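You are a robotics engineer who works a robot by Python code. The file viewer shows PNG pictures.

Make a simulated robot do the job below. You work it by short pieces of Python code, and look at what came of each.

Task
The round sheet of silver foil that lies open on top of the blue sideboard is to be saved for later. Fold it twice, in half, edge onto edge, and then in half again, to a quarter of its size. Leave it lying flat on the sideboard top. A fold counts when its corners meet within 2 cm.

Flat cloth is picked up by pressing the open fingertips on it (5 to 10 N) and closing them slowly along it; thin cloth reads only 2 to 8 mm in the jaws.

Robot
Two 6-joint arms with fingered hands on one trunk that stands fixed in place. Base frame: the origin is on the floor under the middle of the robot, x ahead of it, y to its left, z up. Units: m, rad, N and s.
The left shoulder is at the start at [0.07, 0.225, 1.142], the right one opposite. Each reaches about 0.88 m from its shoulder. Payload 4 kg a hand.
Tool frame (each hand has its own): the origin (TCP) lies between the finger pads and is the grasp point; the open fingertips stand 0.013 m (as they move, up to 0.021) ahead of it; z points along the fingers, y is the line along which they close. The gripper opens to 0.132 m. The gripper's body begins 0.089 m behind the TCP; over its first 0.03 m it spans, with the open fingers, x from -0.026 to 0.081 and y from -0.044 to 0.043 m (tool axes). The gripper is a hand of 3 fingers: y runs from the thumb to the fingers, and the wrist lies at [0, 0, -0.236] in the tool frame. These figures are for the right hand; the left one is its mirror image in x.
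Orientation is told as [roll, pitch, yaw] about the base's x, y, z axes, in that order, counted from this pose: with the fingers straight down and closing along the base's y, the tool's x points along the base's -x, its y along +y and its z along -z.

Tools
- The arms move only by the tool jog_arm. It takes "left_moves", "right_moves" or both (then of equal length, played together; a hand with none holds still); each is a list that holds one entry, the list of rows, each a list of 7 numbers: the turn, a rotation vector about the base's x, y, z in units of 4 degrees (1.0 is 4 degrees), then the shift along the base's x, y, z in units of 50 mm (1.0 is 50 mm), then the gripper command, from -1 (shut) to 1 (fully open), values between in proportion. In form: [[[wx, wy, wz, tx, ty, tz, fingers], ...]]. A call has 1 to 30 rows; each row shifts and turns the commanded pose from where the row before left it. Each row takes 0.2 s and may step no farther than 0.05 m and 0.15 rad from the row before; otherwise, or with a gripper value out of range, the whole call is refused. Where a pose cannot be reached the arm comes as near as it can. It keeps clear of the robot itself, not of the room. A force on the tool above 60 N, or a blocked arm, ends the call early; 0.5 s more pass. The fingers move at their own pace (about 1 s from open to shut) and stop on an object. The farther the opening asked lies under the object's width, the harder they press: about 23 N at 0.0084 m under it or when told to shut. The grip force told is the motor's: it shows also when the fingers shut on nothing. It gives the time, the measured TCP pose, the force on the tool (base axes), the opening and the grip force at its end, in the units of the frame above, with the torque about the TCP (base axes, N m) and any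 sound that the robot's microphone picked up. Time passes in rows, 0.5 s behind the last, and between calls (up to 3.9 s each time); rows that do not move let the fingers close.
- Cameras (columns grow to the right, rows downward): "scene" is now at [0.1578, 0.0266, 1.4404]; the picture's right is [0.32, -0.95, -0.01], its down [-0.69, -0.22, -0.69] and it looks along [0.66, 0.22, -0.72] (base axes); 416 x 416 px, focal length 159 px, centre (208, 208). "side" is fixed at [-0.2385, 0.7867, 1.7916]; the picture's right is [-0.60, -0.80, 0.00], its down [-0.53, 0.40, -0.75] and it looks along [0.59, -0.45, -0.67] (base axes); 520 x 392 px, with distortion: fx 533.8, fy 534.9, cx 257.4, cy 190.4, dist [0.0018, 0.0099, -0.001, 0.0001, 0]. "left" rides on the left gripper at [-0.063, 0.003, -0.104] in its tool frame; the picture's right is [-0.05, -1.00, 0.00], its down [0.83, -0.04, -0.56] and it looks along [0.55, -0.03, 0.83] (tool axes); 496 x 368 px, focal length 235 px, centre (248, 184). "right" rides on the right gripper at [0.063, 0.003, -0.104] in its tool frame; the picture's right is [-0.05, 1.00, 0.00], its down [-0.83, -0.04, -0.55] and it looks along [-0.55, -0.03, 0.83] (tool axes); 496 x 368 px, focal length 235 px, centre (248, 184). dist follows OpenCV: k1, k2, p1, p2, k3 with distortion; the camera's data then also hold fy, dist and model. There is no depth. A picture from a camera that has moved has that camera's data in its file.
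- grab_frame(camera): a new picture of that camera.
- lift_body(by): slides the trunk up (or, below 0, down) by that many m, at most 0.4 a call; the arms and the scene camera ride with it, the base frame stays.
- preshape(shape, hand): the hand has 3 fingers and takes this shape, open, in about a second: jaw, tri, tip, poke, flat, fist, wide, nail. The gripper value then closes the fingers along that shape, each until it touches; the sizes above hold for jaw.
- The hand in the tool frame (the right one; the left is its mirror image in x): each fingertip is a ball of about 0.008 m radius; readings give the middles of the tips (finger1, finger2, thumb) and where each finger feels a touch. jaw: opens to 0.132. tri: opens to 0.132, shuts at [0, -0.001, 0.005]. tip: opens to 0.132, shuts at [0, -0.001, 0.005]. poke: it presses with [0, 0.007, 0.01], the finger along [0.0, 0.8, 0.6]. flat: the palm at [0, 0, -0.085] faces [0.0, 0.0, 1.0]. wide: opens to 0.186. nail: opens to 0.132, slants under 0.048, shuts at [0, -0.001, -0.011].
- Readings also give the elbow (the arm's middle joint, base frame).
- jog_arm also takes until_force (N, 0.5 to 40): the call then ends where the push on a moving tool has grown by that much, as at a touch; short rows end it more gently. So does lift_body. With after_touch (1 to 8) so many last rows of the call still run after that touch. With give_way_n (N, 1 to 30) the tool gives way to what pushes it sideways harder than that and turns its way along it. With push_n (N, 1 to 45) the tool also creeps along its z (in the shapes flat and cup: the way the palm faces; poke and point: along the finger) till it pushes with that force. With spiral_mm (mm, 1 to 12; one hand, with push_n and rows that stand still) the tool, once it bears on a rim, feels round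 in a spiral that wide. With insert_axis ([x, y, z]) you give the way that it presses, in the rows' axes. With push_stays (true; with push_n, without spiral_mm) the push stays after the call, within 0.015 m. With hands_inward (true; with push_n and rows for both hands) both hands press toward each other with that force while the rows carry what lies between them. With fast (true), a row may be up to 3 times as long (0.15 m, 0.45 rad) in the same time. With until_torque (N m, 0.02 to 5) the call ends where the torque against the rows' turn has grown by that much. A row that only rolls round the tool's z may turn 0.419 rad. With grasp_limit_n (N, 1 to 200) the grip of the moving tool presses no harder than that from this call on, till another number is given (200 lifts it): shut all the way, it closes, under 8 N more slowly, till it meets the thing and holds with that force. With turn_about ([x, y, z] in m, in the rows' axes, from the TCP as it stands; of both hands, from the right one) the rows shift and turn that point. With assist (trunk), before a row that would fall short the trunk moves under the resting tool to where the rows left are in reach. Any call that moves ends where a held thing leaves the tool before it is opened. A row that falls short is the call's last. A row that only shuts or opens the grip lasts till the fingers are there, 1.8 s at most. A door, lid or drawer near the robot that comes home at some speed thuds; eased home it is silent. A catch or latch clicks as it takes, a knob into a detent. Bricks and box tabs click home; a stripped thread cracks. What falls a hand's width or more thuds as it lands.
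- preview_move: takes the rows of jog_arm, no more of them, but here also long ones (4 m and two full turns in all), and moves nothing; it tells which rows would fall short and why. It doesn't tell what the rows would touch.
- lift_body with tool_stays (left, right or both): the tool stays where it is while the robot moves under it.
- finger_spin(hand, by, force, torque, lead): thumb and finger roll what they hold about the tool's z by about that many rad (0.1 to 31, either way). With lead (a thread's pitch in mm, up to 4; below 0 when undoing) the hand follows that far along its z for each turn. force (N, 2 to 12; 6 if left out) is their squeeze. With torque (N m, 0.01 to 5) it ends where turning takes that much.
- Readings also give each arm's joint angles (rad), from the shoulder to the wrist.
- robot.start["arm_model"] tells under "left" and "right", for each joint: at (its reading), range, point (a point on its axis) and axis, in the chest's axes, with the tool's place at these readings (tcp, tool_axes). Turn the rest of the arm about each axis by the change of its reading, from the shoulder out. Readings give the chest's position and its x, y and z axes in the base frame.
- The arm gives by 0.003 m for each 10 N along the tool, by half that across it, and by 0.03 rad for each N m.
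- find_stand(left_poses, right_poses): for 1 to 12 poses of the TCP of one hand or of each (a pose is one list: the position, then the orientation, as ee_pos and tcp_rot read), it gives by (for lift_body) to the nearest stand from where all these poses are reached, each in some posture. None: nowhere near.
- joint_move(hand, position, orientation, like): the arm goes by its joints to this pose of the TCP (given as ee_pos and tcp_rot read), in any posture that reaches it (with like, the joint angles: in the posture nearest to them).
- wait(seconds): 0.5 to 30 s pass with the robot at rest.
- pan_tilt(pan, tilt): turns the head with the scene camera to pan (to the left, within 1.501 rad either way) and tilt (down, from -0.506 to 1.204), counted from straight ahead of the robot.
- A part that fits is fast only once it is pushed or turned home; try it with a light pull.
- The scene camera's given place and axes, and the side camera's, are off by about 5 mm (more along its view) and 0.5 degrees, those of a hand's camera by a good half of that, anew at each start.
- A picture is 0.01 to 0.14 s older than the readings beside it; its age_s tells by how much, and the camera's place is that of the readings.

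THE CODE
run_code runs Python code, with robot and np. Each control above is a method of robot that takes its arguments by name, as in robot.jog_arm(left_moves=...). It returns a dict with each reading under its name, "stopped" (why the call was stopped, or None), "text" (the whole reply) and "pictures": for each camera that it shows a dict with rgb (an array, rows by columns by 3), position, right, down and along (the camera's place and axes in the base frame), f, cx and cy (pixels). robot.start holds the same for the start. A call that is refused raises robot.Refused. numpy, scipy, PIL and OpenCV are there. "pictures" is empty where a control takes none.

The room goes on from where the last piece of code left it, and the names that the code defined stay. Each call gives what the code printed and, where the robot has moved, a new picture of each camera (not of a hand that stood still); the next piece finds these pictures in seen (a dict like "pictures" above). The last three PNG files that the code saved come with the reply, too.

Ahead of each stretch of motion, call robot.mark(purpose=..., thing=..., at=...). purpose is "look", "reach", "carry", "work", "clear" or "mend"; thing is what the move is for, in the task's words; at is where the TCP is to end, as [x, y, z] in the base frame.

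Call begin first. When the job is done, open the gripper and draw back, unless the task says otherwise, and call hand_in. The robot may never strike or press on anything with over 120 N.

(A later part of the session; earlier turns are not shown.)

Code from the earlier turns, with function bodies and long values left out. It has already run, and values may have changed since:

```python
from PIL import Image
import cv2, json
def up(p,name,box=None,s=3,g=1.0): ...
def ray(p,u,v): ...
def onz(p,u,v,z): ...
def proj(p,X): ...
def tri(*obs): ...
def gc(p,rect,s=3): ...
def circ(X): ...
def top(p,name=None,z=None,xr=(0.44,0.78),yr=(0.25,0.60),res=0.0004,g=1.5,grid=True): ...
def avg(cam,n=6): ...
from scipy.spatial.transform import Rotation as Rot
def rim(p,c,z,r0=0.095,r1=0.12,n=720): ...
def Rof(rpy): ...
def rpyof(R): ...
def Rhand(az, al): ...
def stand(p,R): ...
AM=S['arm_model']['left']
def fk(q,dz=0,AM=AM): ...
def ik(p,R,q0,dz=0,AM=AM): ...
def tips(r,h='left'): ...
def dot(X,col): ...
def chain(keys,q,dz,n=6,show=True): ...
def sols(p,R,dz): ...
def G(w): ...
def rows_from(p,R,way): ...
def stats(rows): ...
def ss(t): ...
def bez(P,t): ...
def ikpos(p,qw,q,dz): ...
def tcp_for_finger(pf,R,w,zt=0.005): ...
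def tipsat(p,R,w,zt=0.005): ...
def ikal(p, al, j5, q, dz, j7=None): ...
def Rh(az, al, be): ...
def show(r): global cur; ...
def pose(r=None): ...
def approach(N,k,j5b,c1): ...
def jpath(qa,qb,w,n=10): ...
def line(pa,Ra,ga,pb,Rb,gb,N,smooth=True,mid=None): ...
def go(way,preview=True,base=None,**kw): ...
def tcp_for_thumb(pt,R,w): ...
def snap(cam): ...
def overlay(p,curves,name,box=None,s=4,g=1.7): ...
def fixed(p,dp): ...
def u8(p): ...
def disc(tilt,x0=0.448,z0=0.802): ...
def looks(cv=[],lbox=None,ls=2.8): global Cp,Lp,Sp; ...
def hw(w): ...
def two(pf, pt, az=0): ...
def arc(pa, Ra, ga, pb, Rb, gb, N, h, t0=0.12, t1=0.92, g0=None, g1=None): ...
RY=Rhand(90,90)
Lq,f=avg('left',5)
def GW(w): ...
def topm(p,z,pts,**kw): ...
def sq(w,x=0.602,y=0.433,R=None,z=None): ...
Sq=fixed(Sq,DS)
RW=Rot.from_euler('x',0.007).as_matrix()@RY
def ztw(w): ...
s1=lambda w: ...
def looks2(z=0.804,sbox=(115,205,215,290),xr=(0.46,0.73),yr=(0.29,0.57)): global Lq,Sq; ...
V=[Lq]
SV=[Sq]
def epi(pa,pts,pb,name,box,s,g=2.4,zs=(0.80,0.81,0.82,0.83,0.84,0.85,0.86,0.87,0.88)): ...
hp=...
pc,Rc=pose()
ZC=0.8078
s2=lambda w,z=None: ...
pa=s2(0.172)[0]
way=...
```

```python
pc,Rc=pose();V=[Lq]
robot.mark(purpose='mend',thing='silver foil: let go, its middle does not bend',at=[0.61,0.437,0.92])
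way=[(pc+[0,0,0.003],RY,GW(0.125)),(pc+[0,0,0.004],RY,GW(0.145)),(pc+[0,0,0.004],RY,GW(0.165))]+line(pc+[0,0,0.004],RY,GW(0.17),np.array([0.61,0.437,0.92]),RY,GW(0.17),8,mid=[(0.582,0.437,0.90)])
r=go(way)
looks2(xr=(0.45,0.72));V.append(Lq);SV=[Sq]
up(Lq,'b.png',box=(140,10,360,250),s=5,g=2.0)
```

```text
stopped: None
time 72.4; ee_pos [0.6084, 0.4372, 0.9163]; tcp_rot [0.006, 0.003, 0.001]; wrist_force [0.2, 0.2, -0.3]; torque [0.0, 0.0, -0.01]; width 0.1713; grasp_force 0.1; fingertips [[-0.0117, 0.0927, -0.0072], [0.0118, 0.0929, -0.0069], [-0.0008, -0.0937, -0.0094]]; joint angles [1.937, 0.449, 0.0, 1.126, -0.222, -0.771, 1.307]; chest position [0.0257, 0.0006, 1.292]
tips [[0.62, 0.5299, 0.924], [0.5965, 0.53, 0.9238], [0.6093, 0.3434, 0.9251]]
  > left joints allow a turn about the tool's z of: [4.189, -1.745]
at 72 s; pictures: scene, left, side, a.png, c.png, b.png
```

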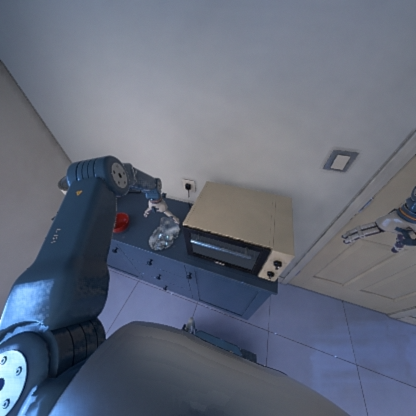

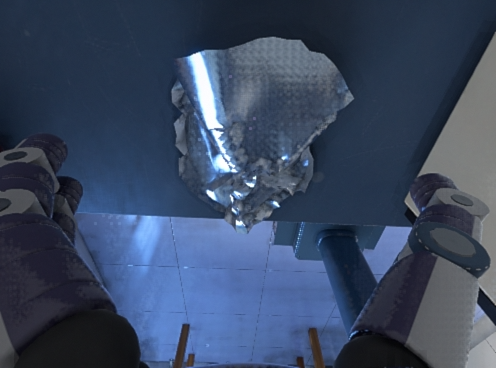

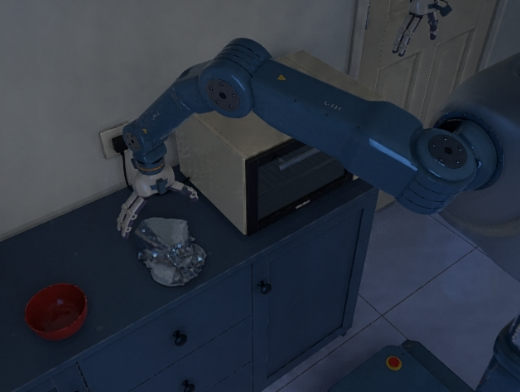

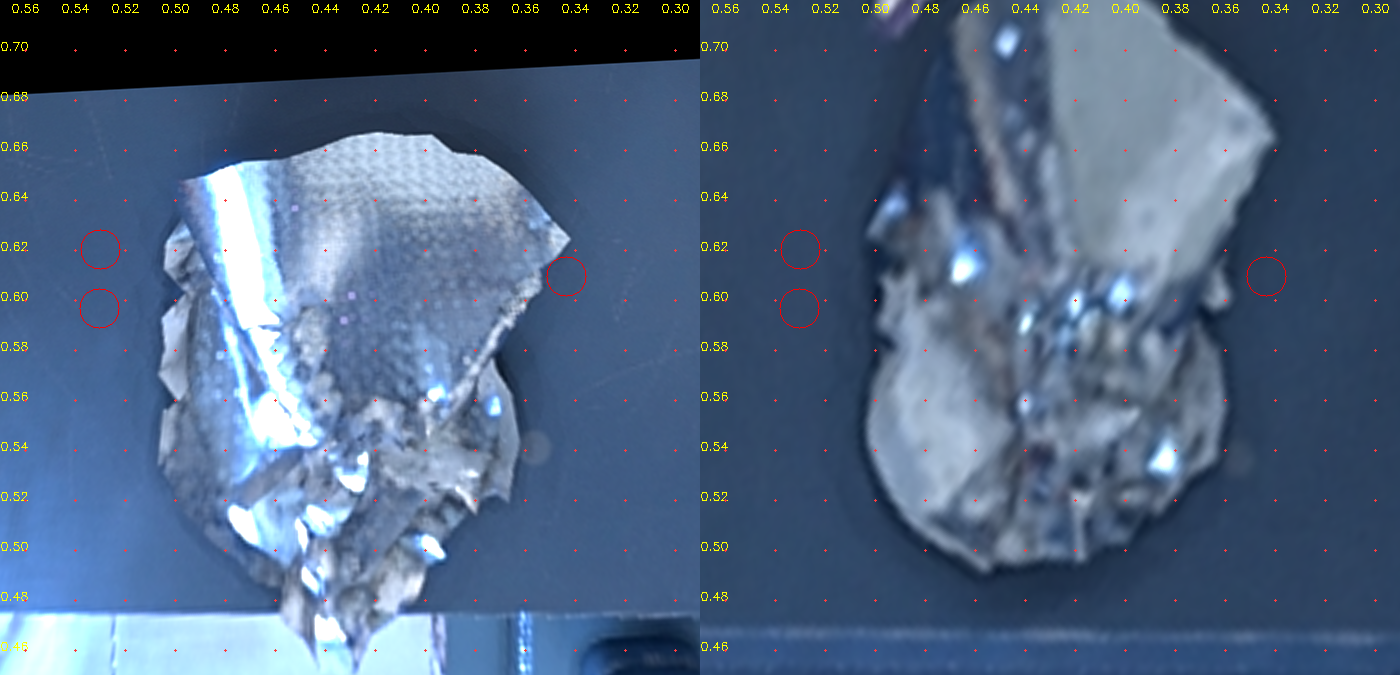

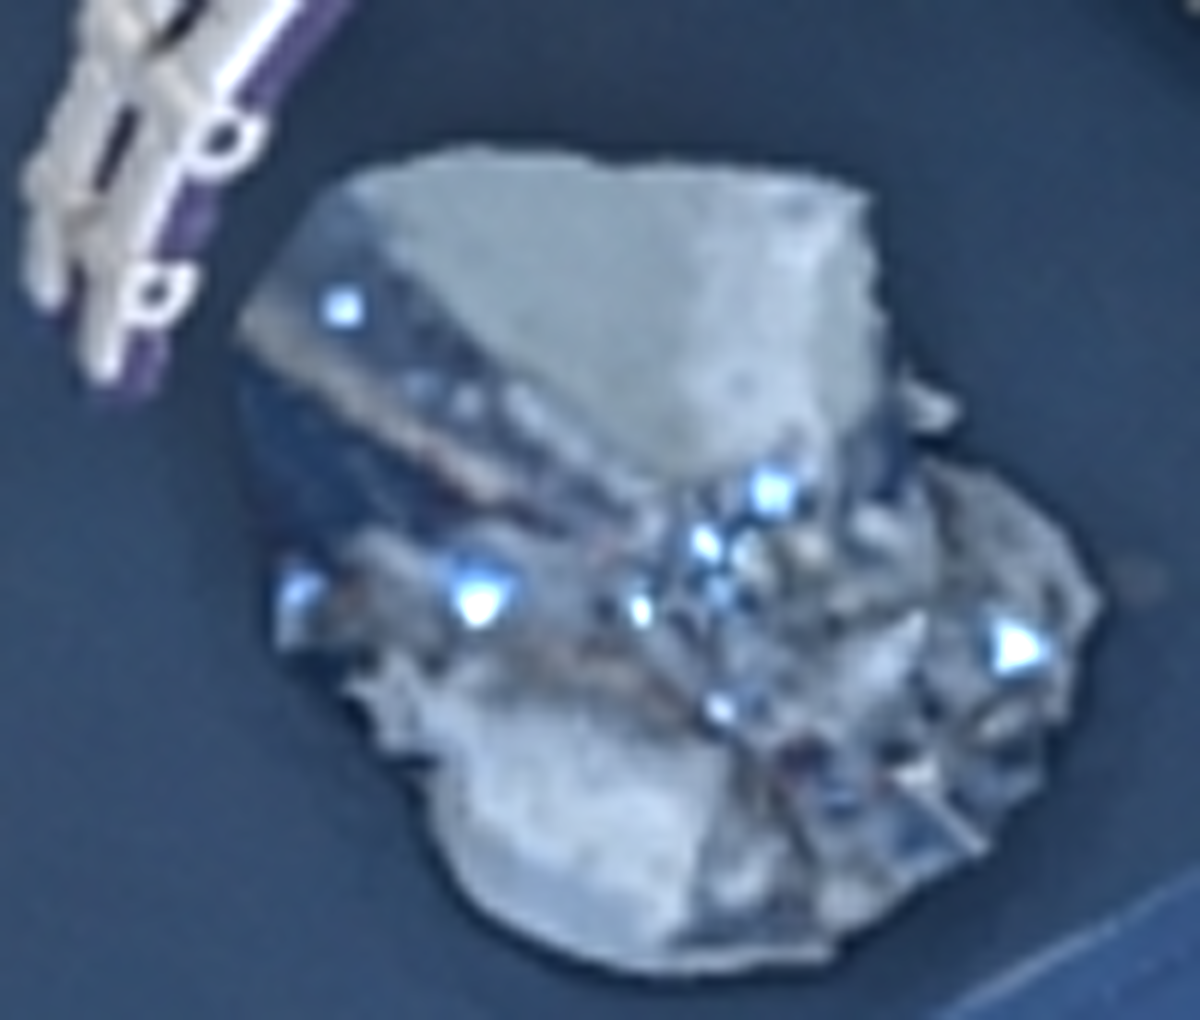

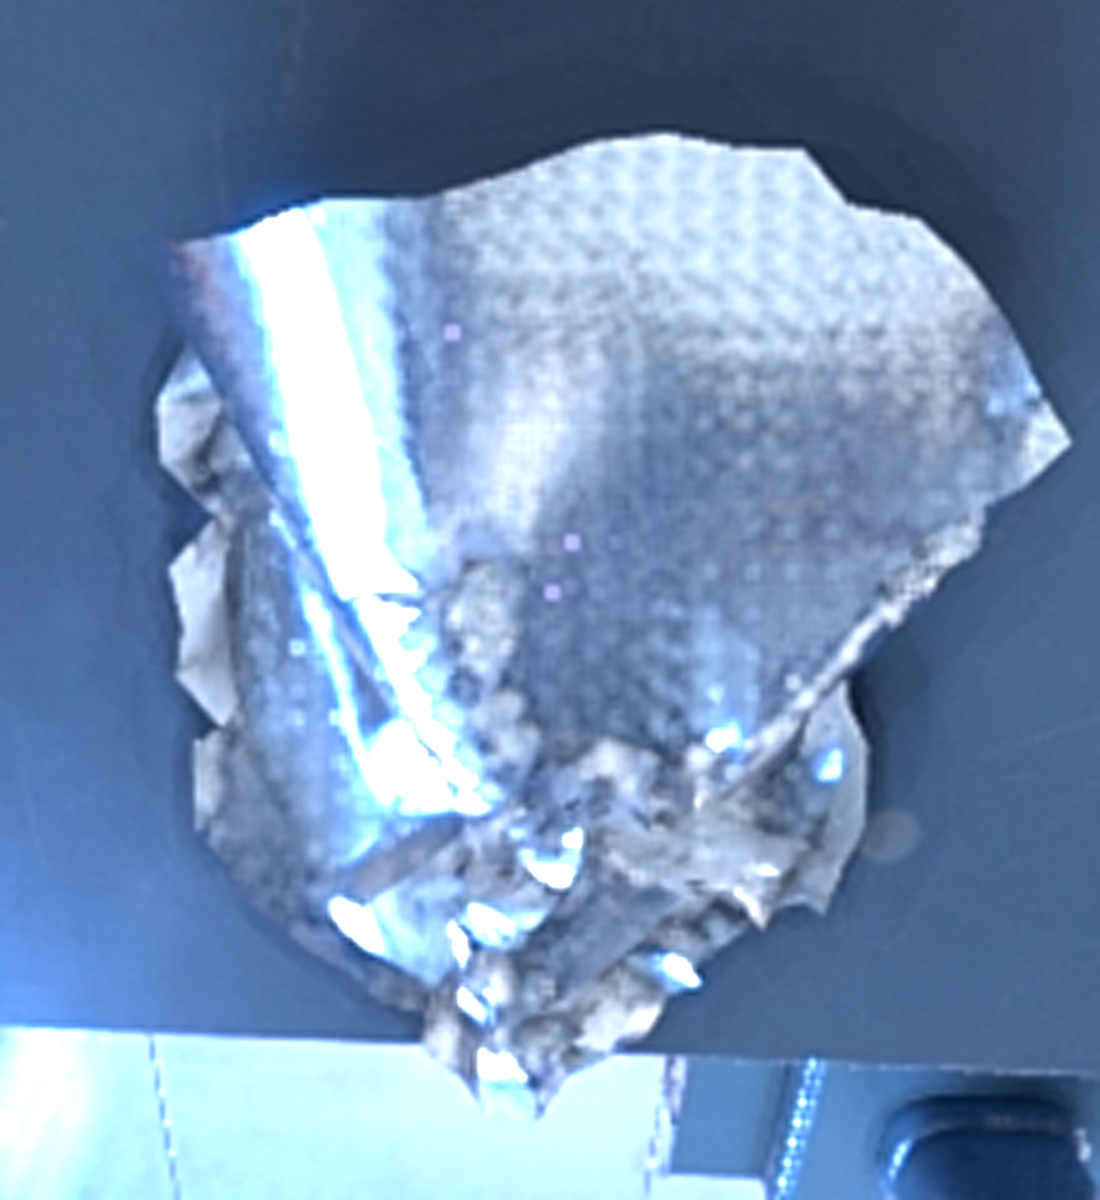

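```python
import inspect
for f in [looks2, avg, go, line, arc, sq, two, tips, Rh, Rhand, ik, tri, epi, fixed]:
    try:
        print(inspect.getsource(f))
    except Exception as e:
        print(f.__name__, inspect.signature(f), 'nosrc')
show(cur)
looks2()
```

```text
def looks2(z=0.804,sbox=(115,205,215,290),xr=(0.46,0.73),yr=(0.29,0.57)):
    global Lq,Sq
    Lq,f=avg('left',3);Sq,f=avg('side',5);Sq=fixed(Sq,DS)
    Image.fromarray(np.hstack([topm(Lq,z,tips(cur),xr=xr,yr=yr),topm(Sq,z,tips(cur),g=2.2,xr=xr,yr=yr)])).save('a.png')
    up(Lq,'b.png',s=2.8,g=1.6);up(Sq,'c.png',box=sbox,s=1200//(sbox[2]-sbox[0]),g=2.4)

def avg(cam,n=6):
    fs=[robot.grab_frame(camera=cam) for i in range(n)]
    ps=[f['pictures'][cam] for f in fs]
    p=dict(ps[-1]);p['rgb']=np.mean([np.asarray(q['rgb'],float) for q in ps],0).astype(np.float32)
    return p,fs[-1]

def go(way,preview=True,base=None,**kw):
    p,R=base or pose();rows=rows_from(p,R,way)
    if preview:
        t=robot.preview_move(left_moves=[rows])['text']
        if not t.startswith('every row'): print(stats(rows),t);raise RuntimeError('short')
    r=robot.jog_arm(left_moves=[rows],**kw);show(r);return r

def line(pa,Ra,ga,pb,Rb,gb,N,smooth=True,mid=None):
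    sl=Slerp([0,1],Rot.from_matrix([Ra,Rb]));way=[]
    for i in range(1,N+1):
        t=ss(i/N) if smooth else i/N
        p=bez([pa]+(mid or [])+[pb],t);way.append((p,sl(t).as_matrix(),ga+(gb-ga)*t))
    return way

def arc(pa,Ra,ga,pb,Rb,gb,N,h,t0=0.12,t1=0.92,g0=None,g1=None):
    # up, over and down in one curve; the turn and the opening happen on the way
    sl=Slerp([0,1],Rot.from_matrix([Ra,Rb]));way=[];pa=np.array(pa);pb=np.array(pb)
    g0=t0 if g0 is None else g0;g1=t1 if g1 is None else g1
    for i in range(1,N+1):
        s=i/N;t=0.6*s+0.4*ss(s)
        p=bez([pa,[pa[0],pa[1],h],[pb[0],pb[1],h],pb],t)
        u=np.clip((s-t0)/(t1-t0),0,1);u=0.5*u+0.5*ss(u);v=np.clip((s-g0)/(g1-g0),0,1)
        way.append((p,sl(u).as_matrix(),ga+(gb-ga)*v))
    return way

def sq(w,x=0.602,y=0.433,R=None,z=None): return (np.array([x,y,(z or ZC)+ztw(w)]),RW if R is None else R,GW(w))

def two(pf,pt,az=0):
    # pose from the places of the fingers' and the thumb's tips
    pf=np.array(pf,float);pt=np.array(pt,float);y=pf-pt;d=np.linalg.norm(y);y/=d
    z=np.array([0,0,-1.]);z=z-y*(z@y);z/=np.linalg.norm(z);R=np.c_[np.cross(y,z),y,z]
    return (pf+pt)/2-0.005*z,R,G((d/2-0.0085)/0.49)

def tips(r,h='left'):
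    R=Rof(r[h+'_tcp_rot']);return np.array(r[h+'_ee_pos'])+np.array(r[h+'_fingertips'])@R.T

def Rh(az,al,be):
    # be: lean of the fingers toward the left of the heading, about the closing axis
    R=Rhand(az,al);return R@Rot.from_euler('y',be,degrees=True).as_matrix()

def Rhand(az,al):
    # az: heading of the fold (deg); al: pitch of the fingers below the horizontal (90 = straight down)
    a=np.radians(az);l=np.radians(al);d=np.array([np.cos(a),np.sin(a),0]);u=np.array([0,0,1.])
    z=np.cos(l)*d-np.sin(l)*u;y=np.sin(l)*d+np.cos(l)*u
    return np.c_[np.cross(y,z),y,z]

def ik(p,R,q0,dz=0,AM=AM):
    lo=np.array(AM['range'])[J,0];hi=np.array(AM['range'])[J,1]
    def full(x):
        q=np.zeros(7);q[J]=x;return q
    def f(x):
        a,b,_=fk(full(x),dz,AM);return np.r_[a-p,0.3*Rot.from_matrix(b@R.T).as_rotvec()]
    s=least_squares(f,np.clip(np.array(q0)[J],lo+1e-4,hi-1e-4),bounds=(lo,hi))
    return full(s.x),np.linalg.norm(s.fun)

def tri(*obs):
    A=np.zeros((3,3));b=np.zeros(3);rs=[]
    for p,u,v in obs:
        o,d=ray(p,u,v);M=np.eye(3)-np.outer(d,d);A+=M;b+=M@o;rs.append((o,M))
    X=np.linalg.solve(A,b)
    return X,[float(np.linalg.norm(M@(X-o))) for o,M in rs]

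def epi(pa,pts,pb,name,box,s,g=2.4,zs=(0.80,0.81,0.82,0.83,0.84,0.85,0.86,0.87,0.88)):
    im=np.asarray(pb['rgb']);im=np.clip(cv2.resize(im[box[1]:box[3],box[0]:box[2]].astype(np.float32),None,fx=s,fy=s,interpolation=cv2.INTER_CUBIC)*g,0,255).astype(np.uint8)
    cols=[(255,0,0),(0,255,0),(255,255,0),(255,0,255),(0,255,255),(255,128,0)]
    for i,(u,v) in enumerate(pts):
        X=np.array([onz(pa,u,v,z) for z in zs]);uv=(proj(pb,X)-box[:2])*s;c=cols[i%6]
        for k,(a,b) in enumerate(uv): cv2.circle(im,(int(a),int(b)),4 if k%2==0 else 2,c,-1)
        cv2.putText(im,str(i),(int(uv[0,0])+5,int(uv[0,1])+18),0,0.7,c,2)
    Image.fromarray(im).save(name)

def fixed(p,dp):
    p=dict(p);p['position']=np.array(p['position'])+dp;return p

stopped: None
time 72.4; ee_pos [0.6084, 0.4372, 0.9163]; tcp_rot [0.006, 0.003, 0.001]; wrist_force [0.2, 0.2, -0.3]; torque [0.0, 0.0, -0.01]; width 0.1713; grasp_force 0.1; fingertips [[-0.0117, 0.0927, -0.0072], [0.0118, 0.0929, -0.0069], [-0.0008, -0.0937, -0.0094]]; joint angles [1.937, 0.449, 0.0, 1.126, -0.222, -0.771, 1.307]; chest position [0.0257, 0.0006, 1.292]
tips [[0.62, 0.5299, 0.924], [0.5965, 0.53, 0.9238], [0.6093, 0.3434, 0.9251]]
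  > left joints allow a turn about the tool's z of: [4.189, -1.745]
at 72 s; pictures: a.png, b.png, c.png
```

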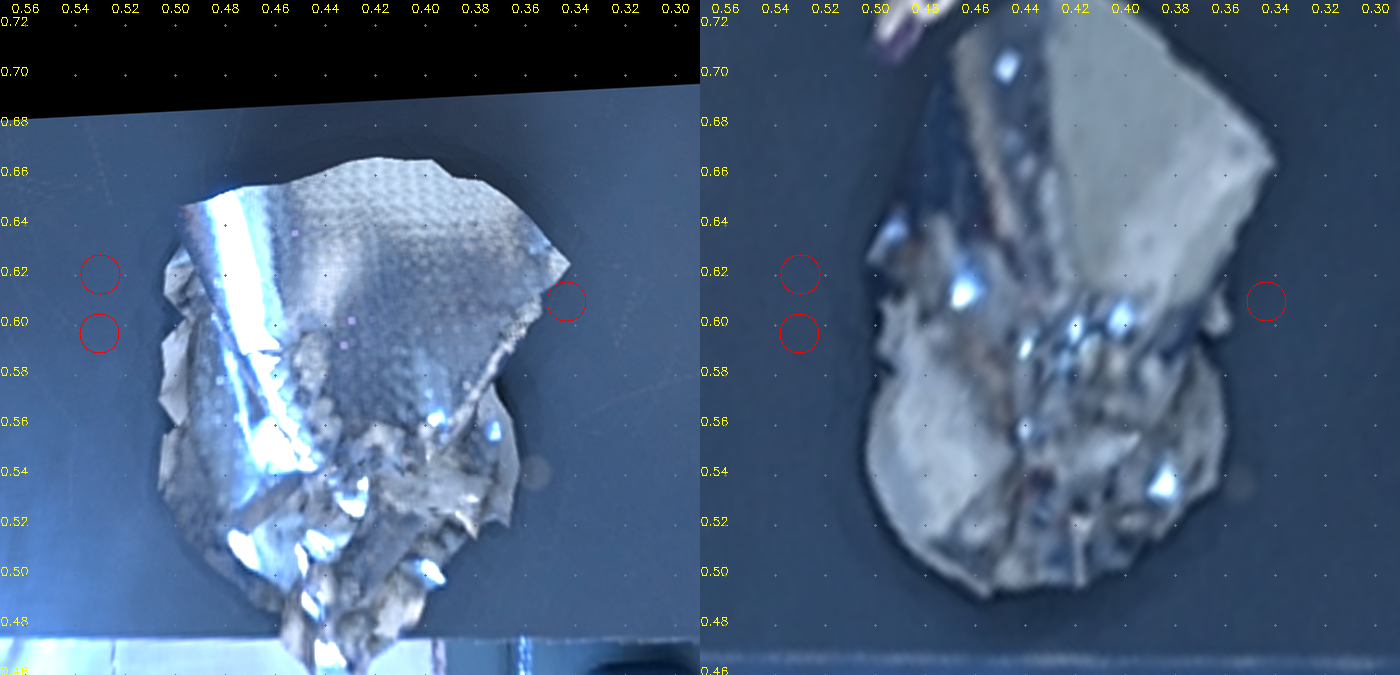

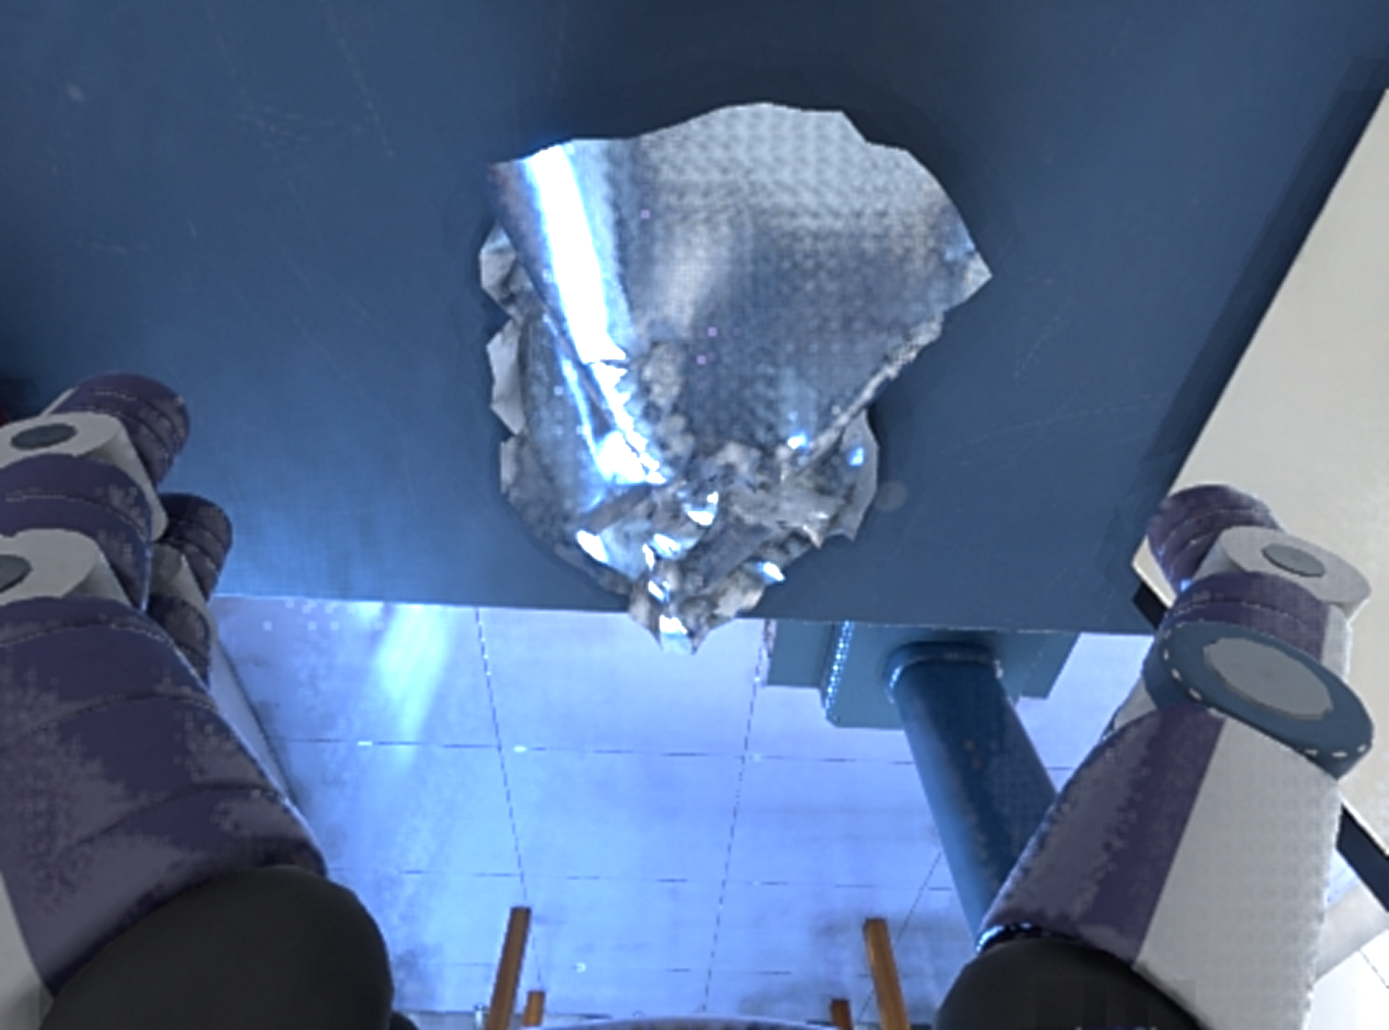

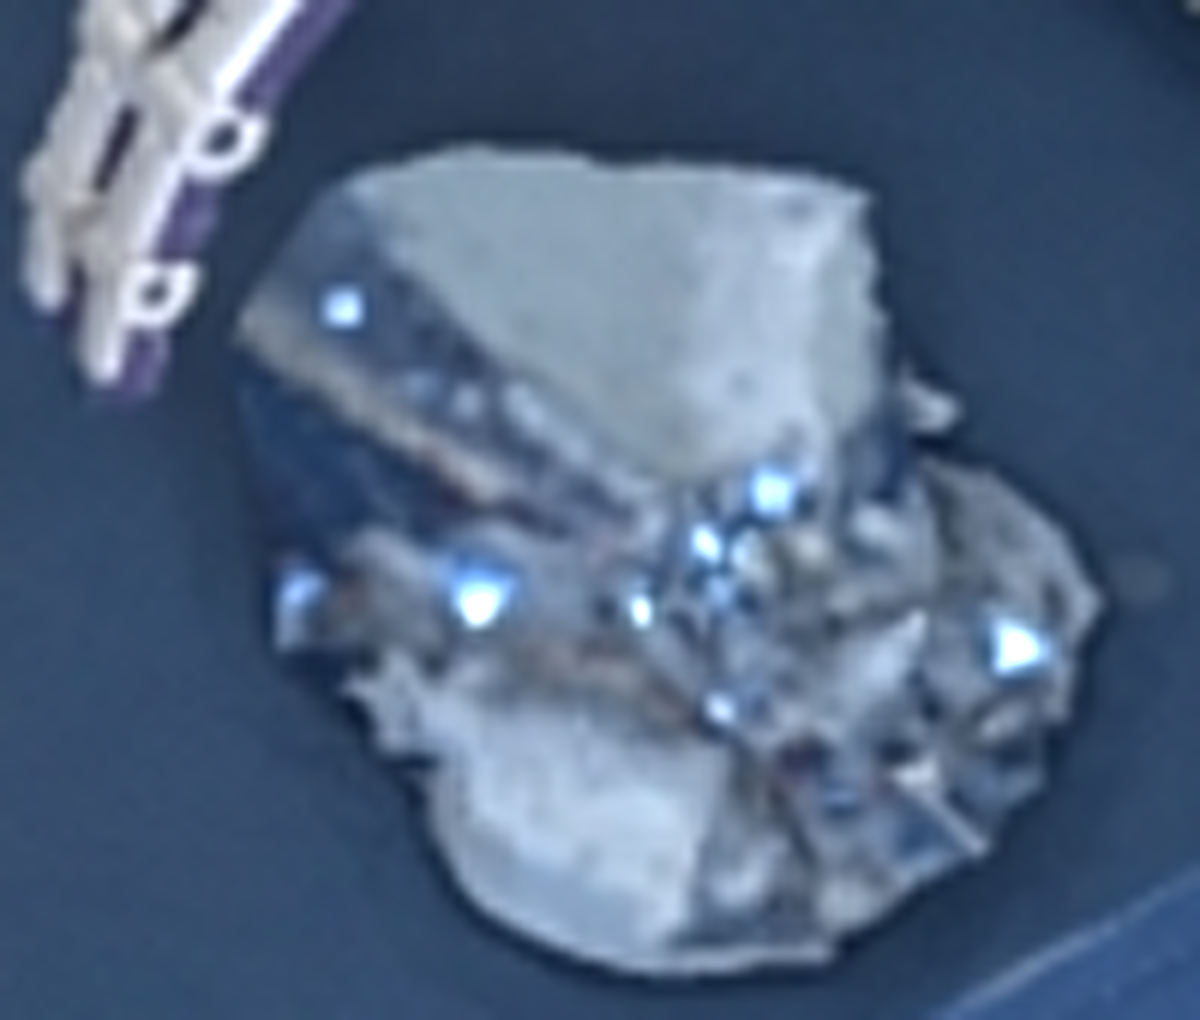

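```python
Cq,f=avg('scene',6)
print({k:(np.round(v,4).tolist() if k not in('rgb',) and not isinstance(v,str) else None) for k,v in Cq.items()})
up(Cq,'a.png',s=3,g=1.8)
c=proj(Cq,np.array([[0.58,0.43,0.83]]))[0];print(c)
bx=(int(c[0])-35,int(c[1])-30,int(c[0])+35,int(c[1])+30);print(bx)
up(Cq,'b.png',box=bx,s=16,g=2.0)
up(Sq,'c.png',s=2.5,g=1.8)
```

```text
{'position': [0.16, 0.0266, 1.5902], 'right': [0.3173, -0.9483, -0.0061], 'down': [-0.6854, -0.2248, -0.6926], 'along': [0.6554, 0.2239, -0.7213], 'f': 159.4, 'cx': 208.0, 'cy': 208.0, 'age_s': 0.018, 'rgb': None}
[165.33137414 233.80656453]
(130, 203, 200, 263)
at 72 s; pictures: a.png, b.png, c.png
```

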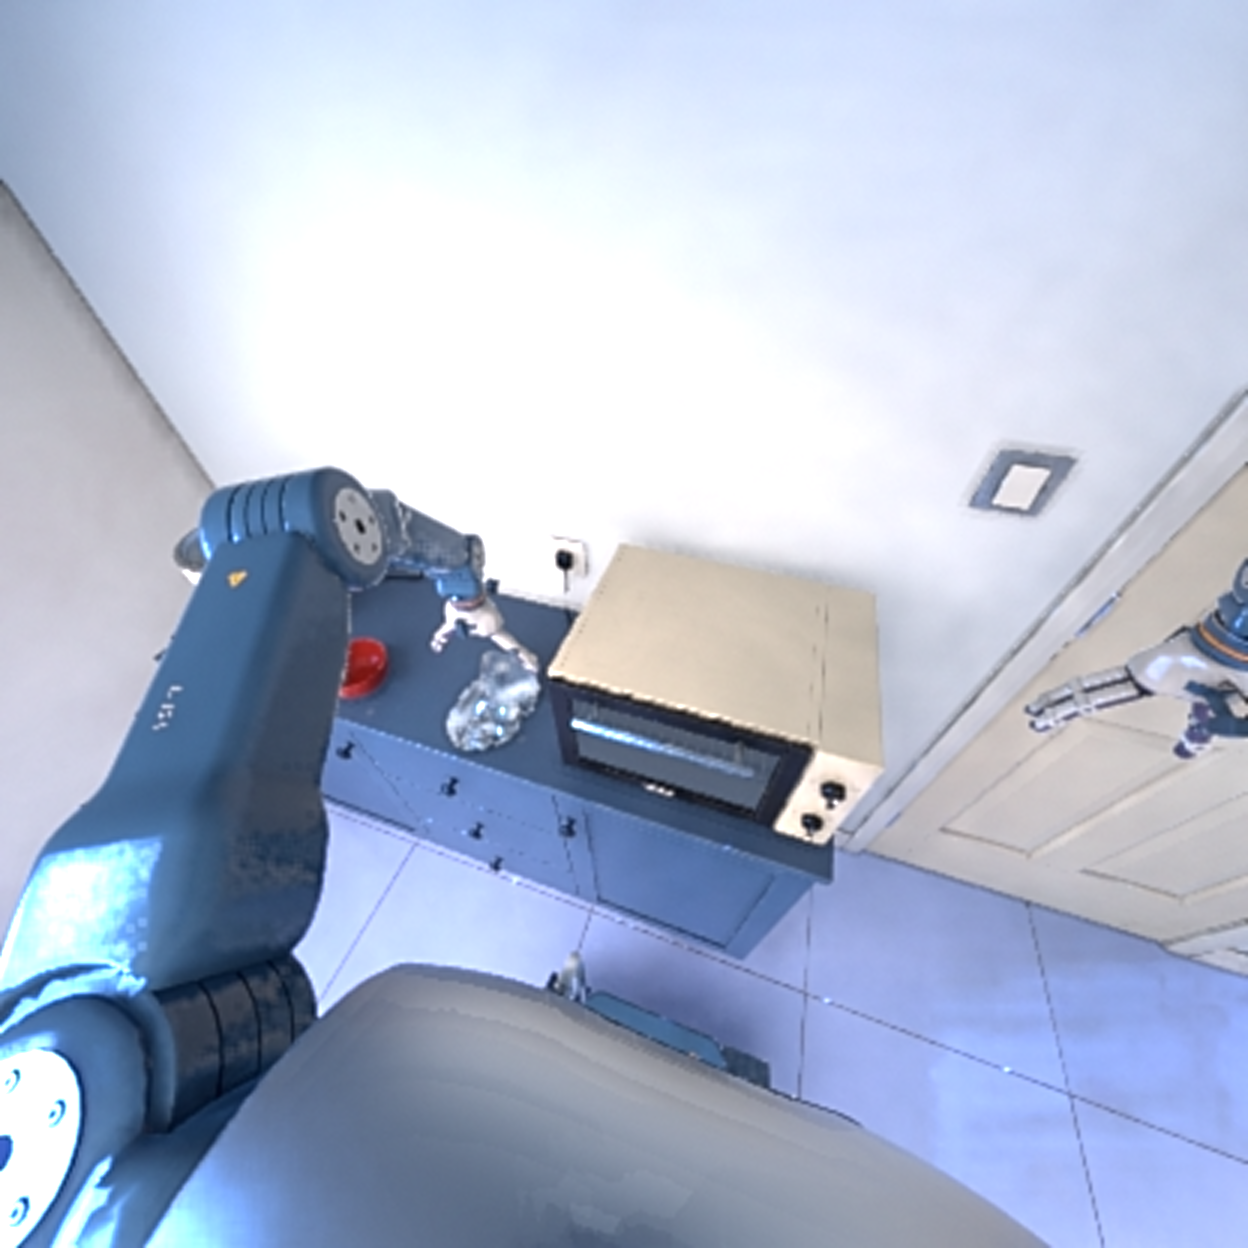

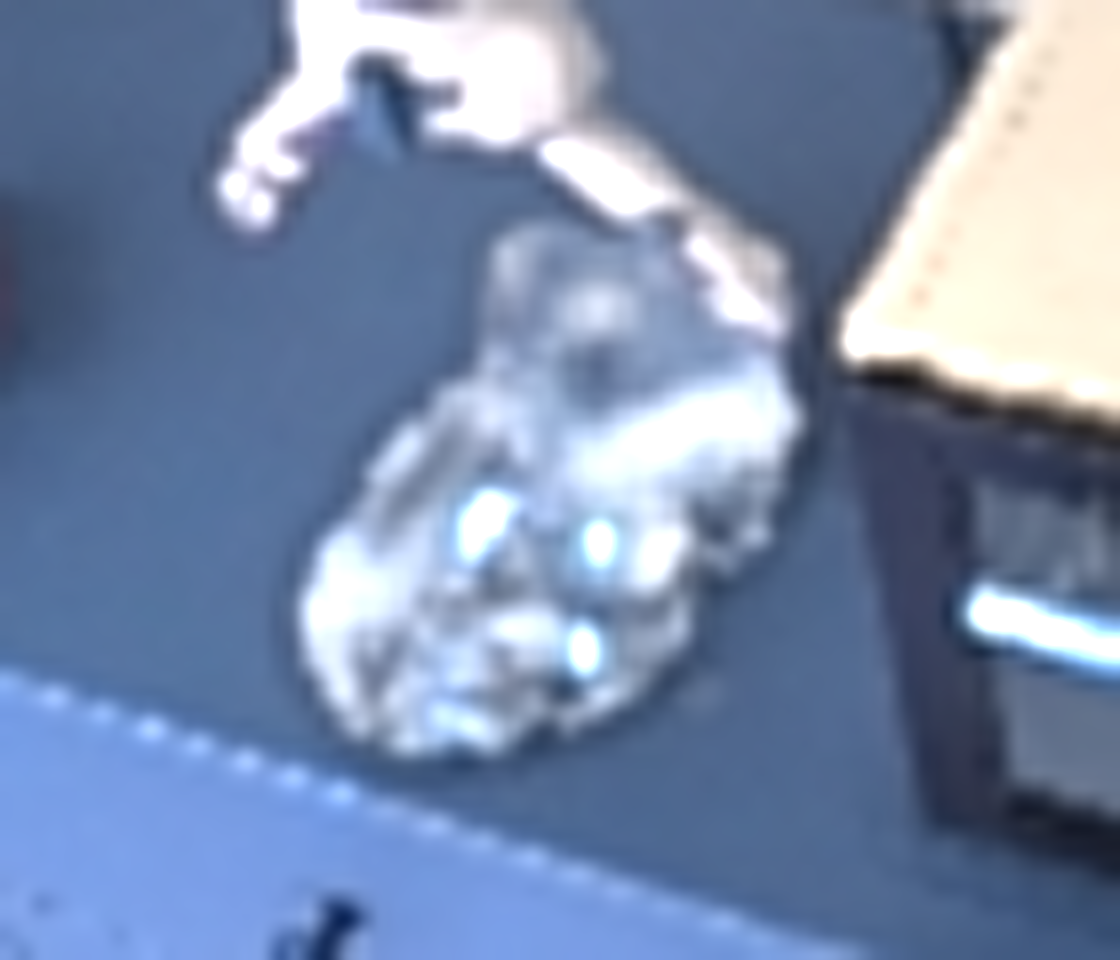

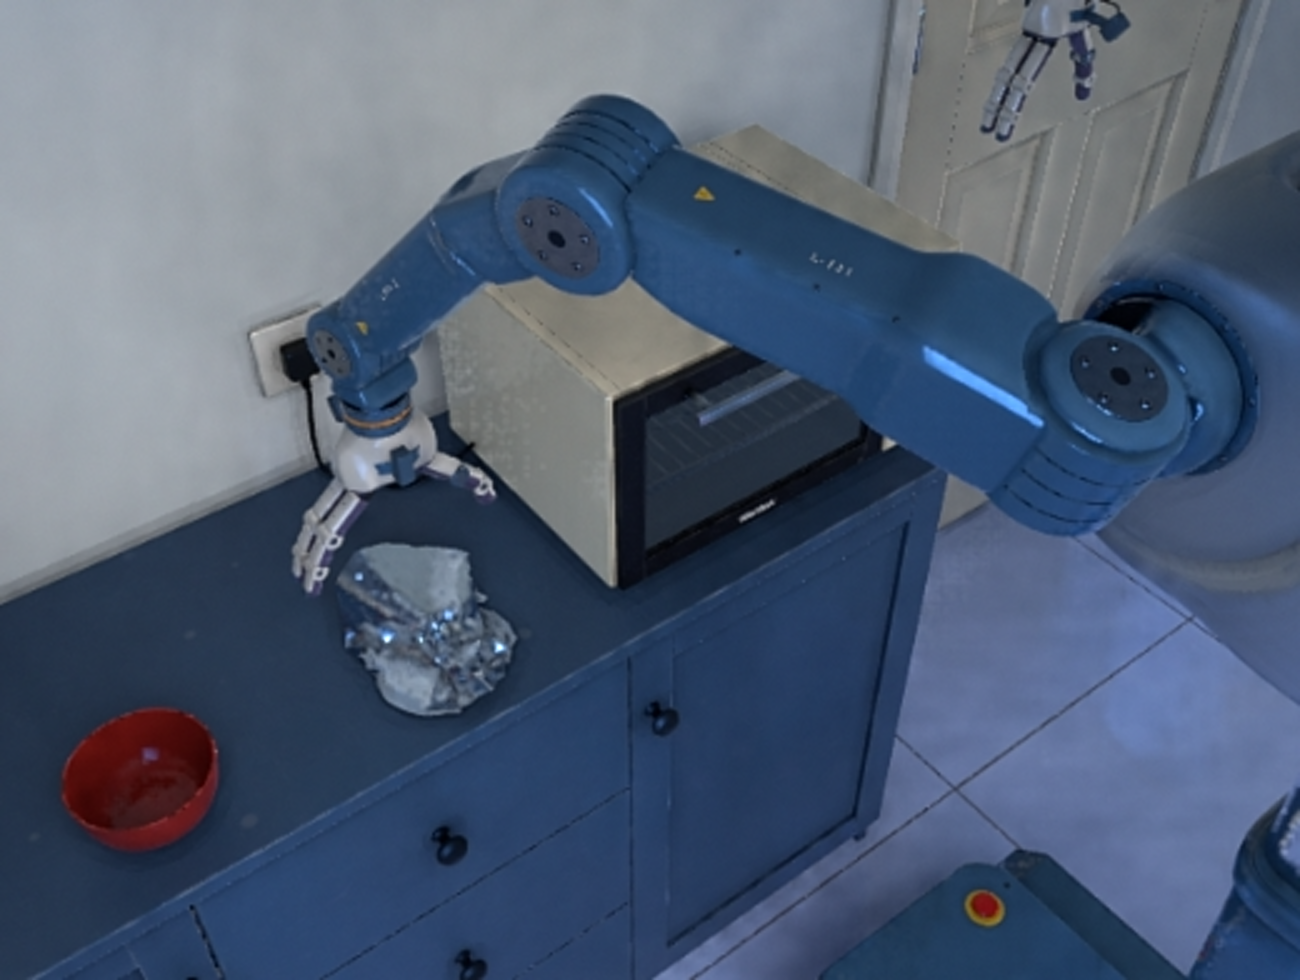

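```python
def H(u,v): return (Lq,(u+.5)/2.8-.5,(v+.5)/2.8-.5)
def S(u,v,b=(115,205),s=12): return (Sq,(u+.5)/s+b[0]-.5,(v+.5)/s+b[1]-.5)
pts=[(495,163),(640,135),(765,102),(843,112),(910,152),(990,275)]
epi(Lq,[H(*p)[1:] for p in pts],Sq,'a.png',np.array((115,205,215,290)),12)
pts2=[(680,650),(630,605),(755,608),(853,538),(482,255),(940,320)]
epi(Lq,[H(*p)[1:] for p in pts2],Sq,'b.png',np.array((115,205,215,290)),12)
for a,b in [((495,163),(238,325)),((990,275),(868,195)),((853,538),(1100,600))]:
    print(tri(H(*a),S(*b)))
```

```text
(array([0.65612855, 0.48357773, 0.86092993]), [0.0031480100953774804, 0.0031480100953773355])
(array([0.63254099, 0.35712524, 0.83927577]), [0.0007925162764037599, 0.0007925162764037795])
(array([0.52787443, 0.36949506, 0.81515516]), [0.0008626796113531492, 0.0008626796113529675])
at 72 s; pictures: a.png, b.png
```

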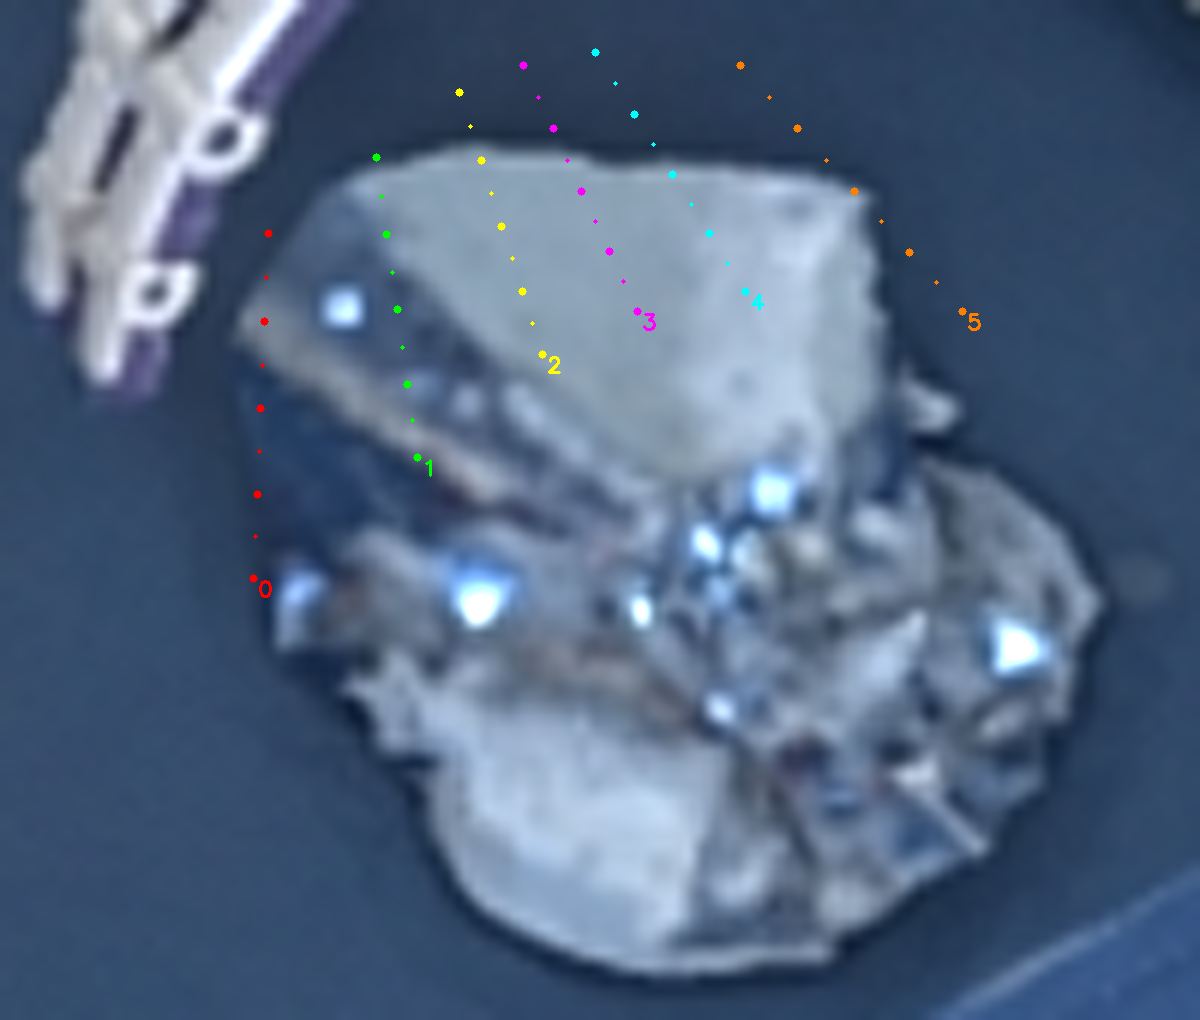

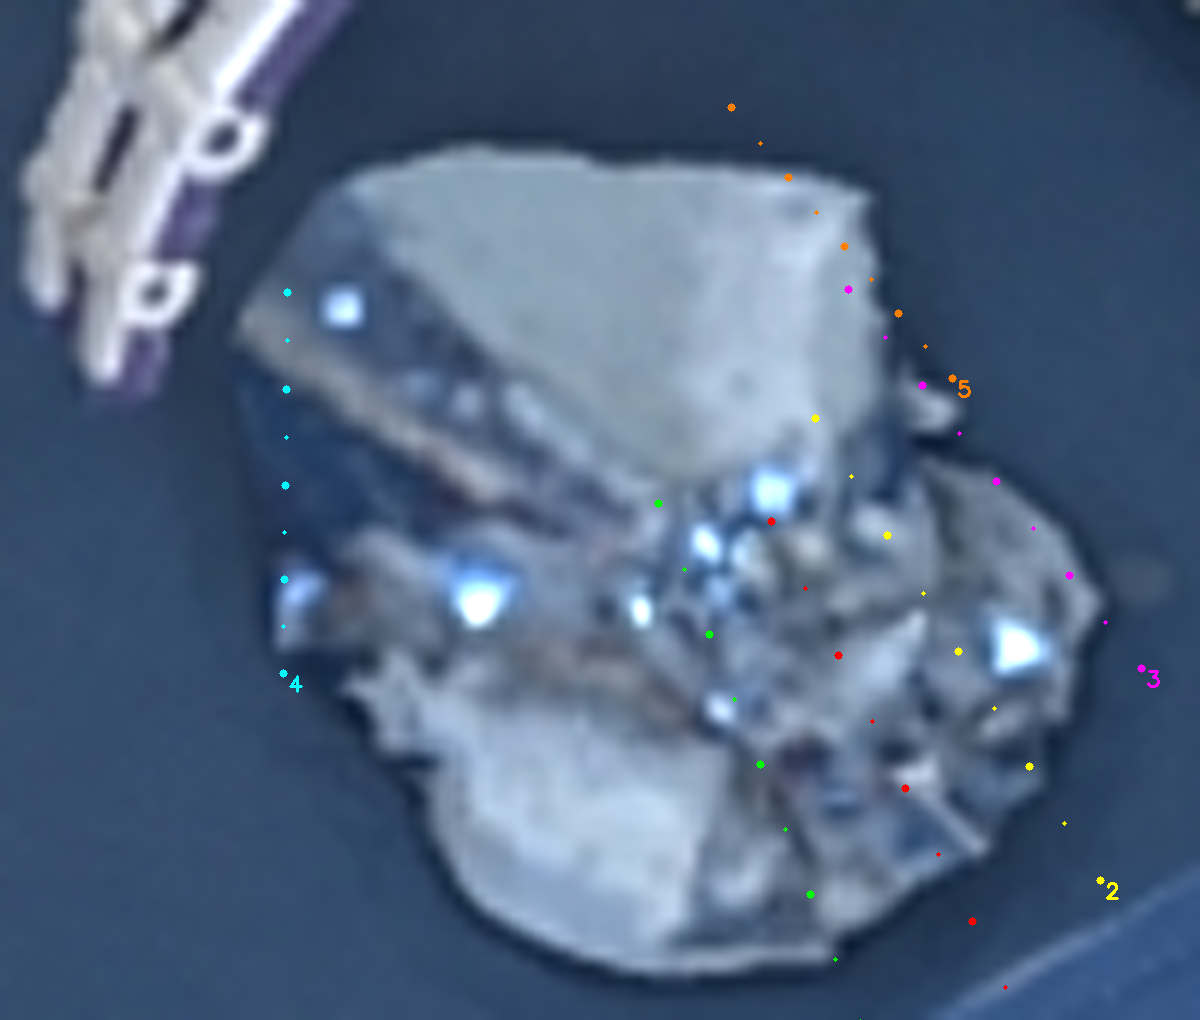

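```python
print(ZC,rpyof(RW),rpyof(RY),np.round(AM['range'],2))
up(Lq,'a.png',box=(160,20,370,250),s=6,g=1.6)
im=Image.open('a.png');from PIL import ImageDraw
d=ImageDraw.Draw(im)
for P in [(0.59,0.4955,0.806),(0.566,0.4985,0.806),(0.560,0.372,0.806)]:
    c=np.array([[P[0]+0.008*np.cos(a),P[1]+0.008*np.sin(a),P[2]] for a in np.linspace(0,6.3,20)])
    uv=(proj(Lq,c)-[160,20]+.5)*6
    d.line([tuple(x) for x in uv],fill=(255,0,0),width=2)
im.save('a.png')
```

```text
0.8078 [ 7.00000000e-03  0.00000000e+00 -6.15826834e-17] [ 6.123234e-17  0.000000e+00 -6.123234e-17] [[-1.15  2.97]
 [-0.4   2.57]
 [ 0.    0.  ]
 [ 0.03  2.51]
 [-2.86  2.86]
 [-2.01  2.01]
 [-3.    3.  ]]
at 72 s; pictures: a.png
```

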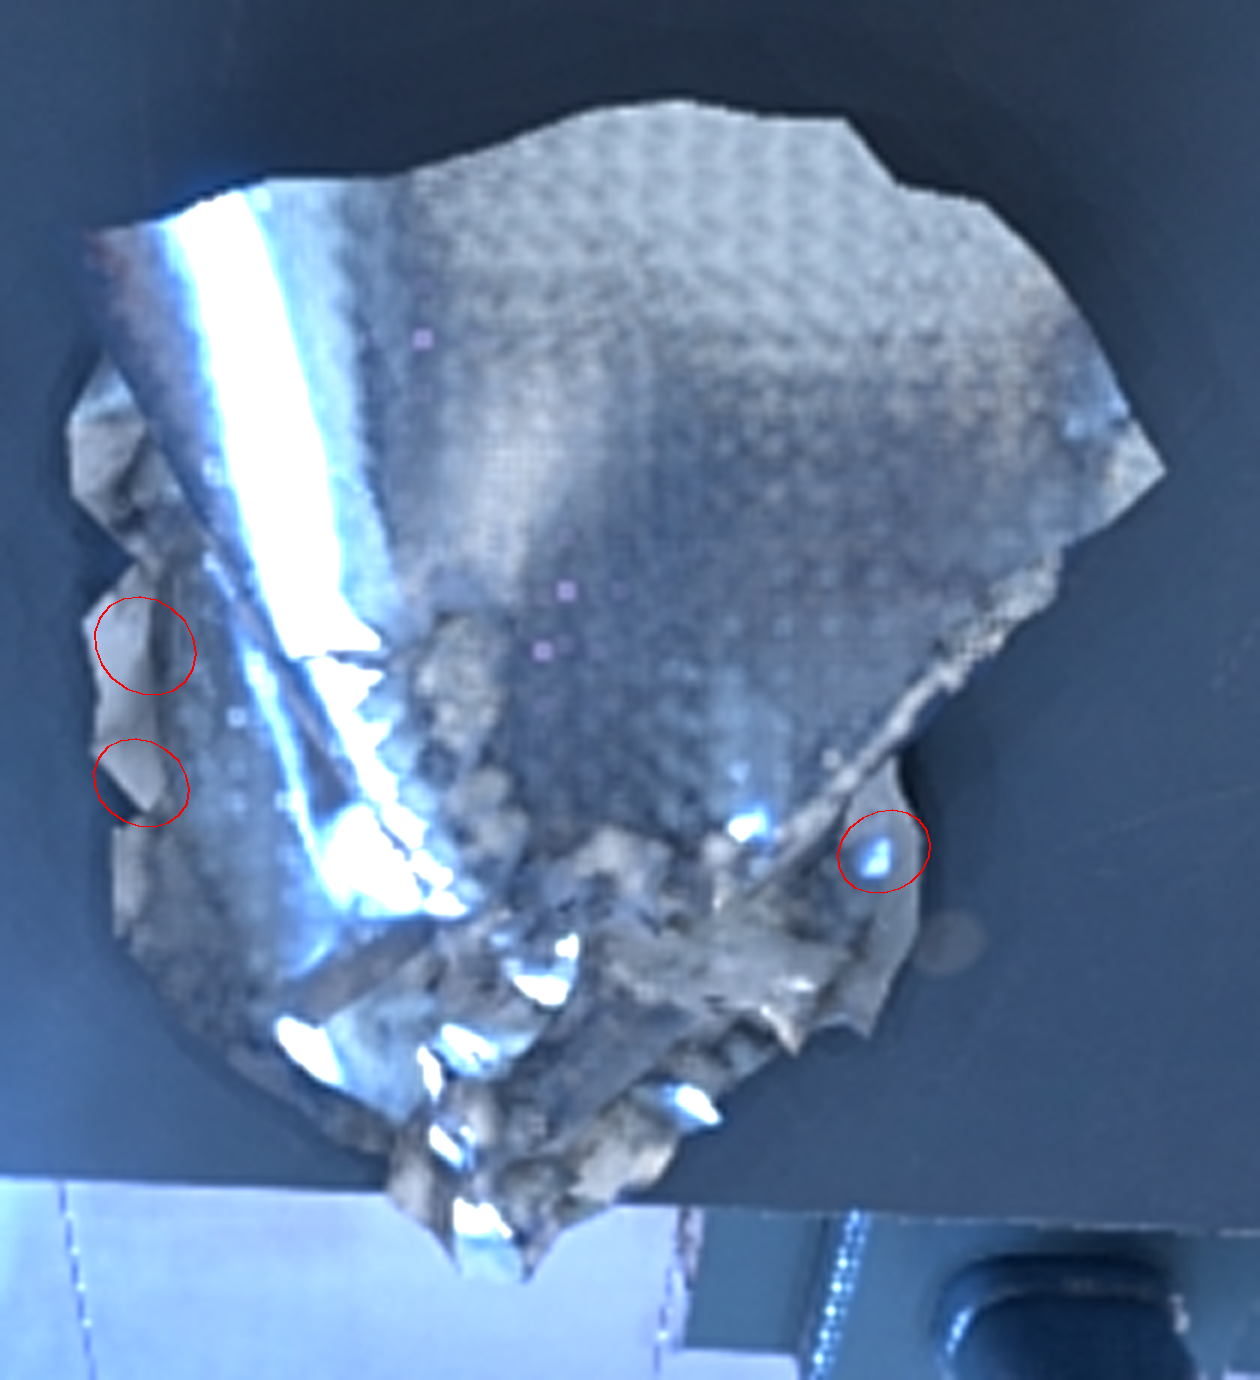

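```python
def wpose(F,T,z,tilt=0.007):
    # vertical hand, shape wide: places of the fingers' and the thumb's tips (xy) and their height
    F=np.array(F[:2],float);T=np.array(T[:2],float);d=F-T;s=np.linalg.norm(d);yaw=np.arctan2(d[1],d[0])-np.pi/2
    w=s-0.0155
    R=Rot.from_euler('z',yaw).as_matrix()@Rof([tilt,0,0])
    return np.r_[(F+T)/2,z+ztw(w)],R,GW(w)
F0=(0.579,0.495);T0=(0.559,0.373)
p,R=pose();pb,Rb,gb=wpose(F0,T0,0.838)
robot.mark(purpose='mend',thing='sheet of silver foil',at=[float(v) for v in pb])
way=line(p,R,GW(0.171),pb,Rb,gb,9,mid=[[0.572,0.434,0.905]])
r=go(way)
looks2()
```

```text
stopped: None
time 74.7; ee_pos [0.5695, 0.4331, 0.8442]; tcp_rot [0.005, -0.001, -0.16]; wrist_force [0.2, 0.2, -0.2]; torque [-0.01, 0.0, 0.02]; width 0.1115; grasp_force 0.0; fingertips [[-0.0124, 0.0615, 0.0058], [0.0126, 0.0621, 0.0056], [-0.0001, -0.0641, 0.0042]]; joint angles [1.831, 0.468, 0.0, 1.218, -0.208, -0.574, 1.127]; chest position [0.0256, 0.0006, 1.292]
tips [[0.5915, 0.4919, 0.8387], [0.567, 0.4964, 0.8389], [0.5594, 0.3698, 0.8397]]
  > left joints allow a turn about the tool's z of: [4.014, -1.92]
at 75 s; pictures: scene, left, side, a.png, b.png, c.png
```

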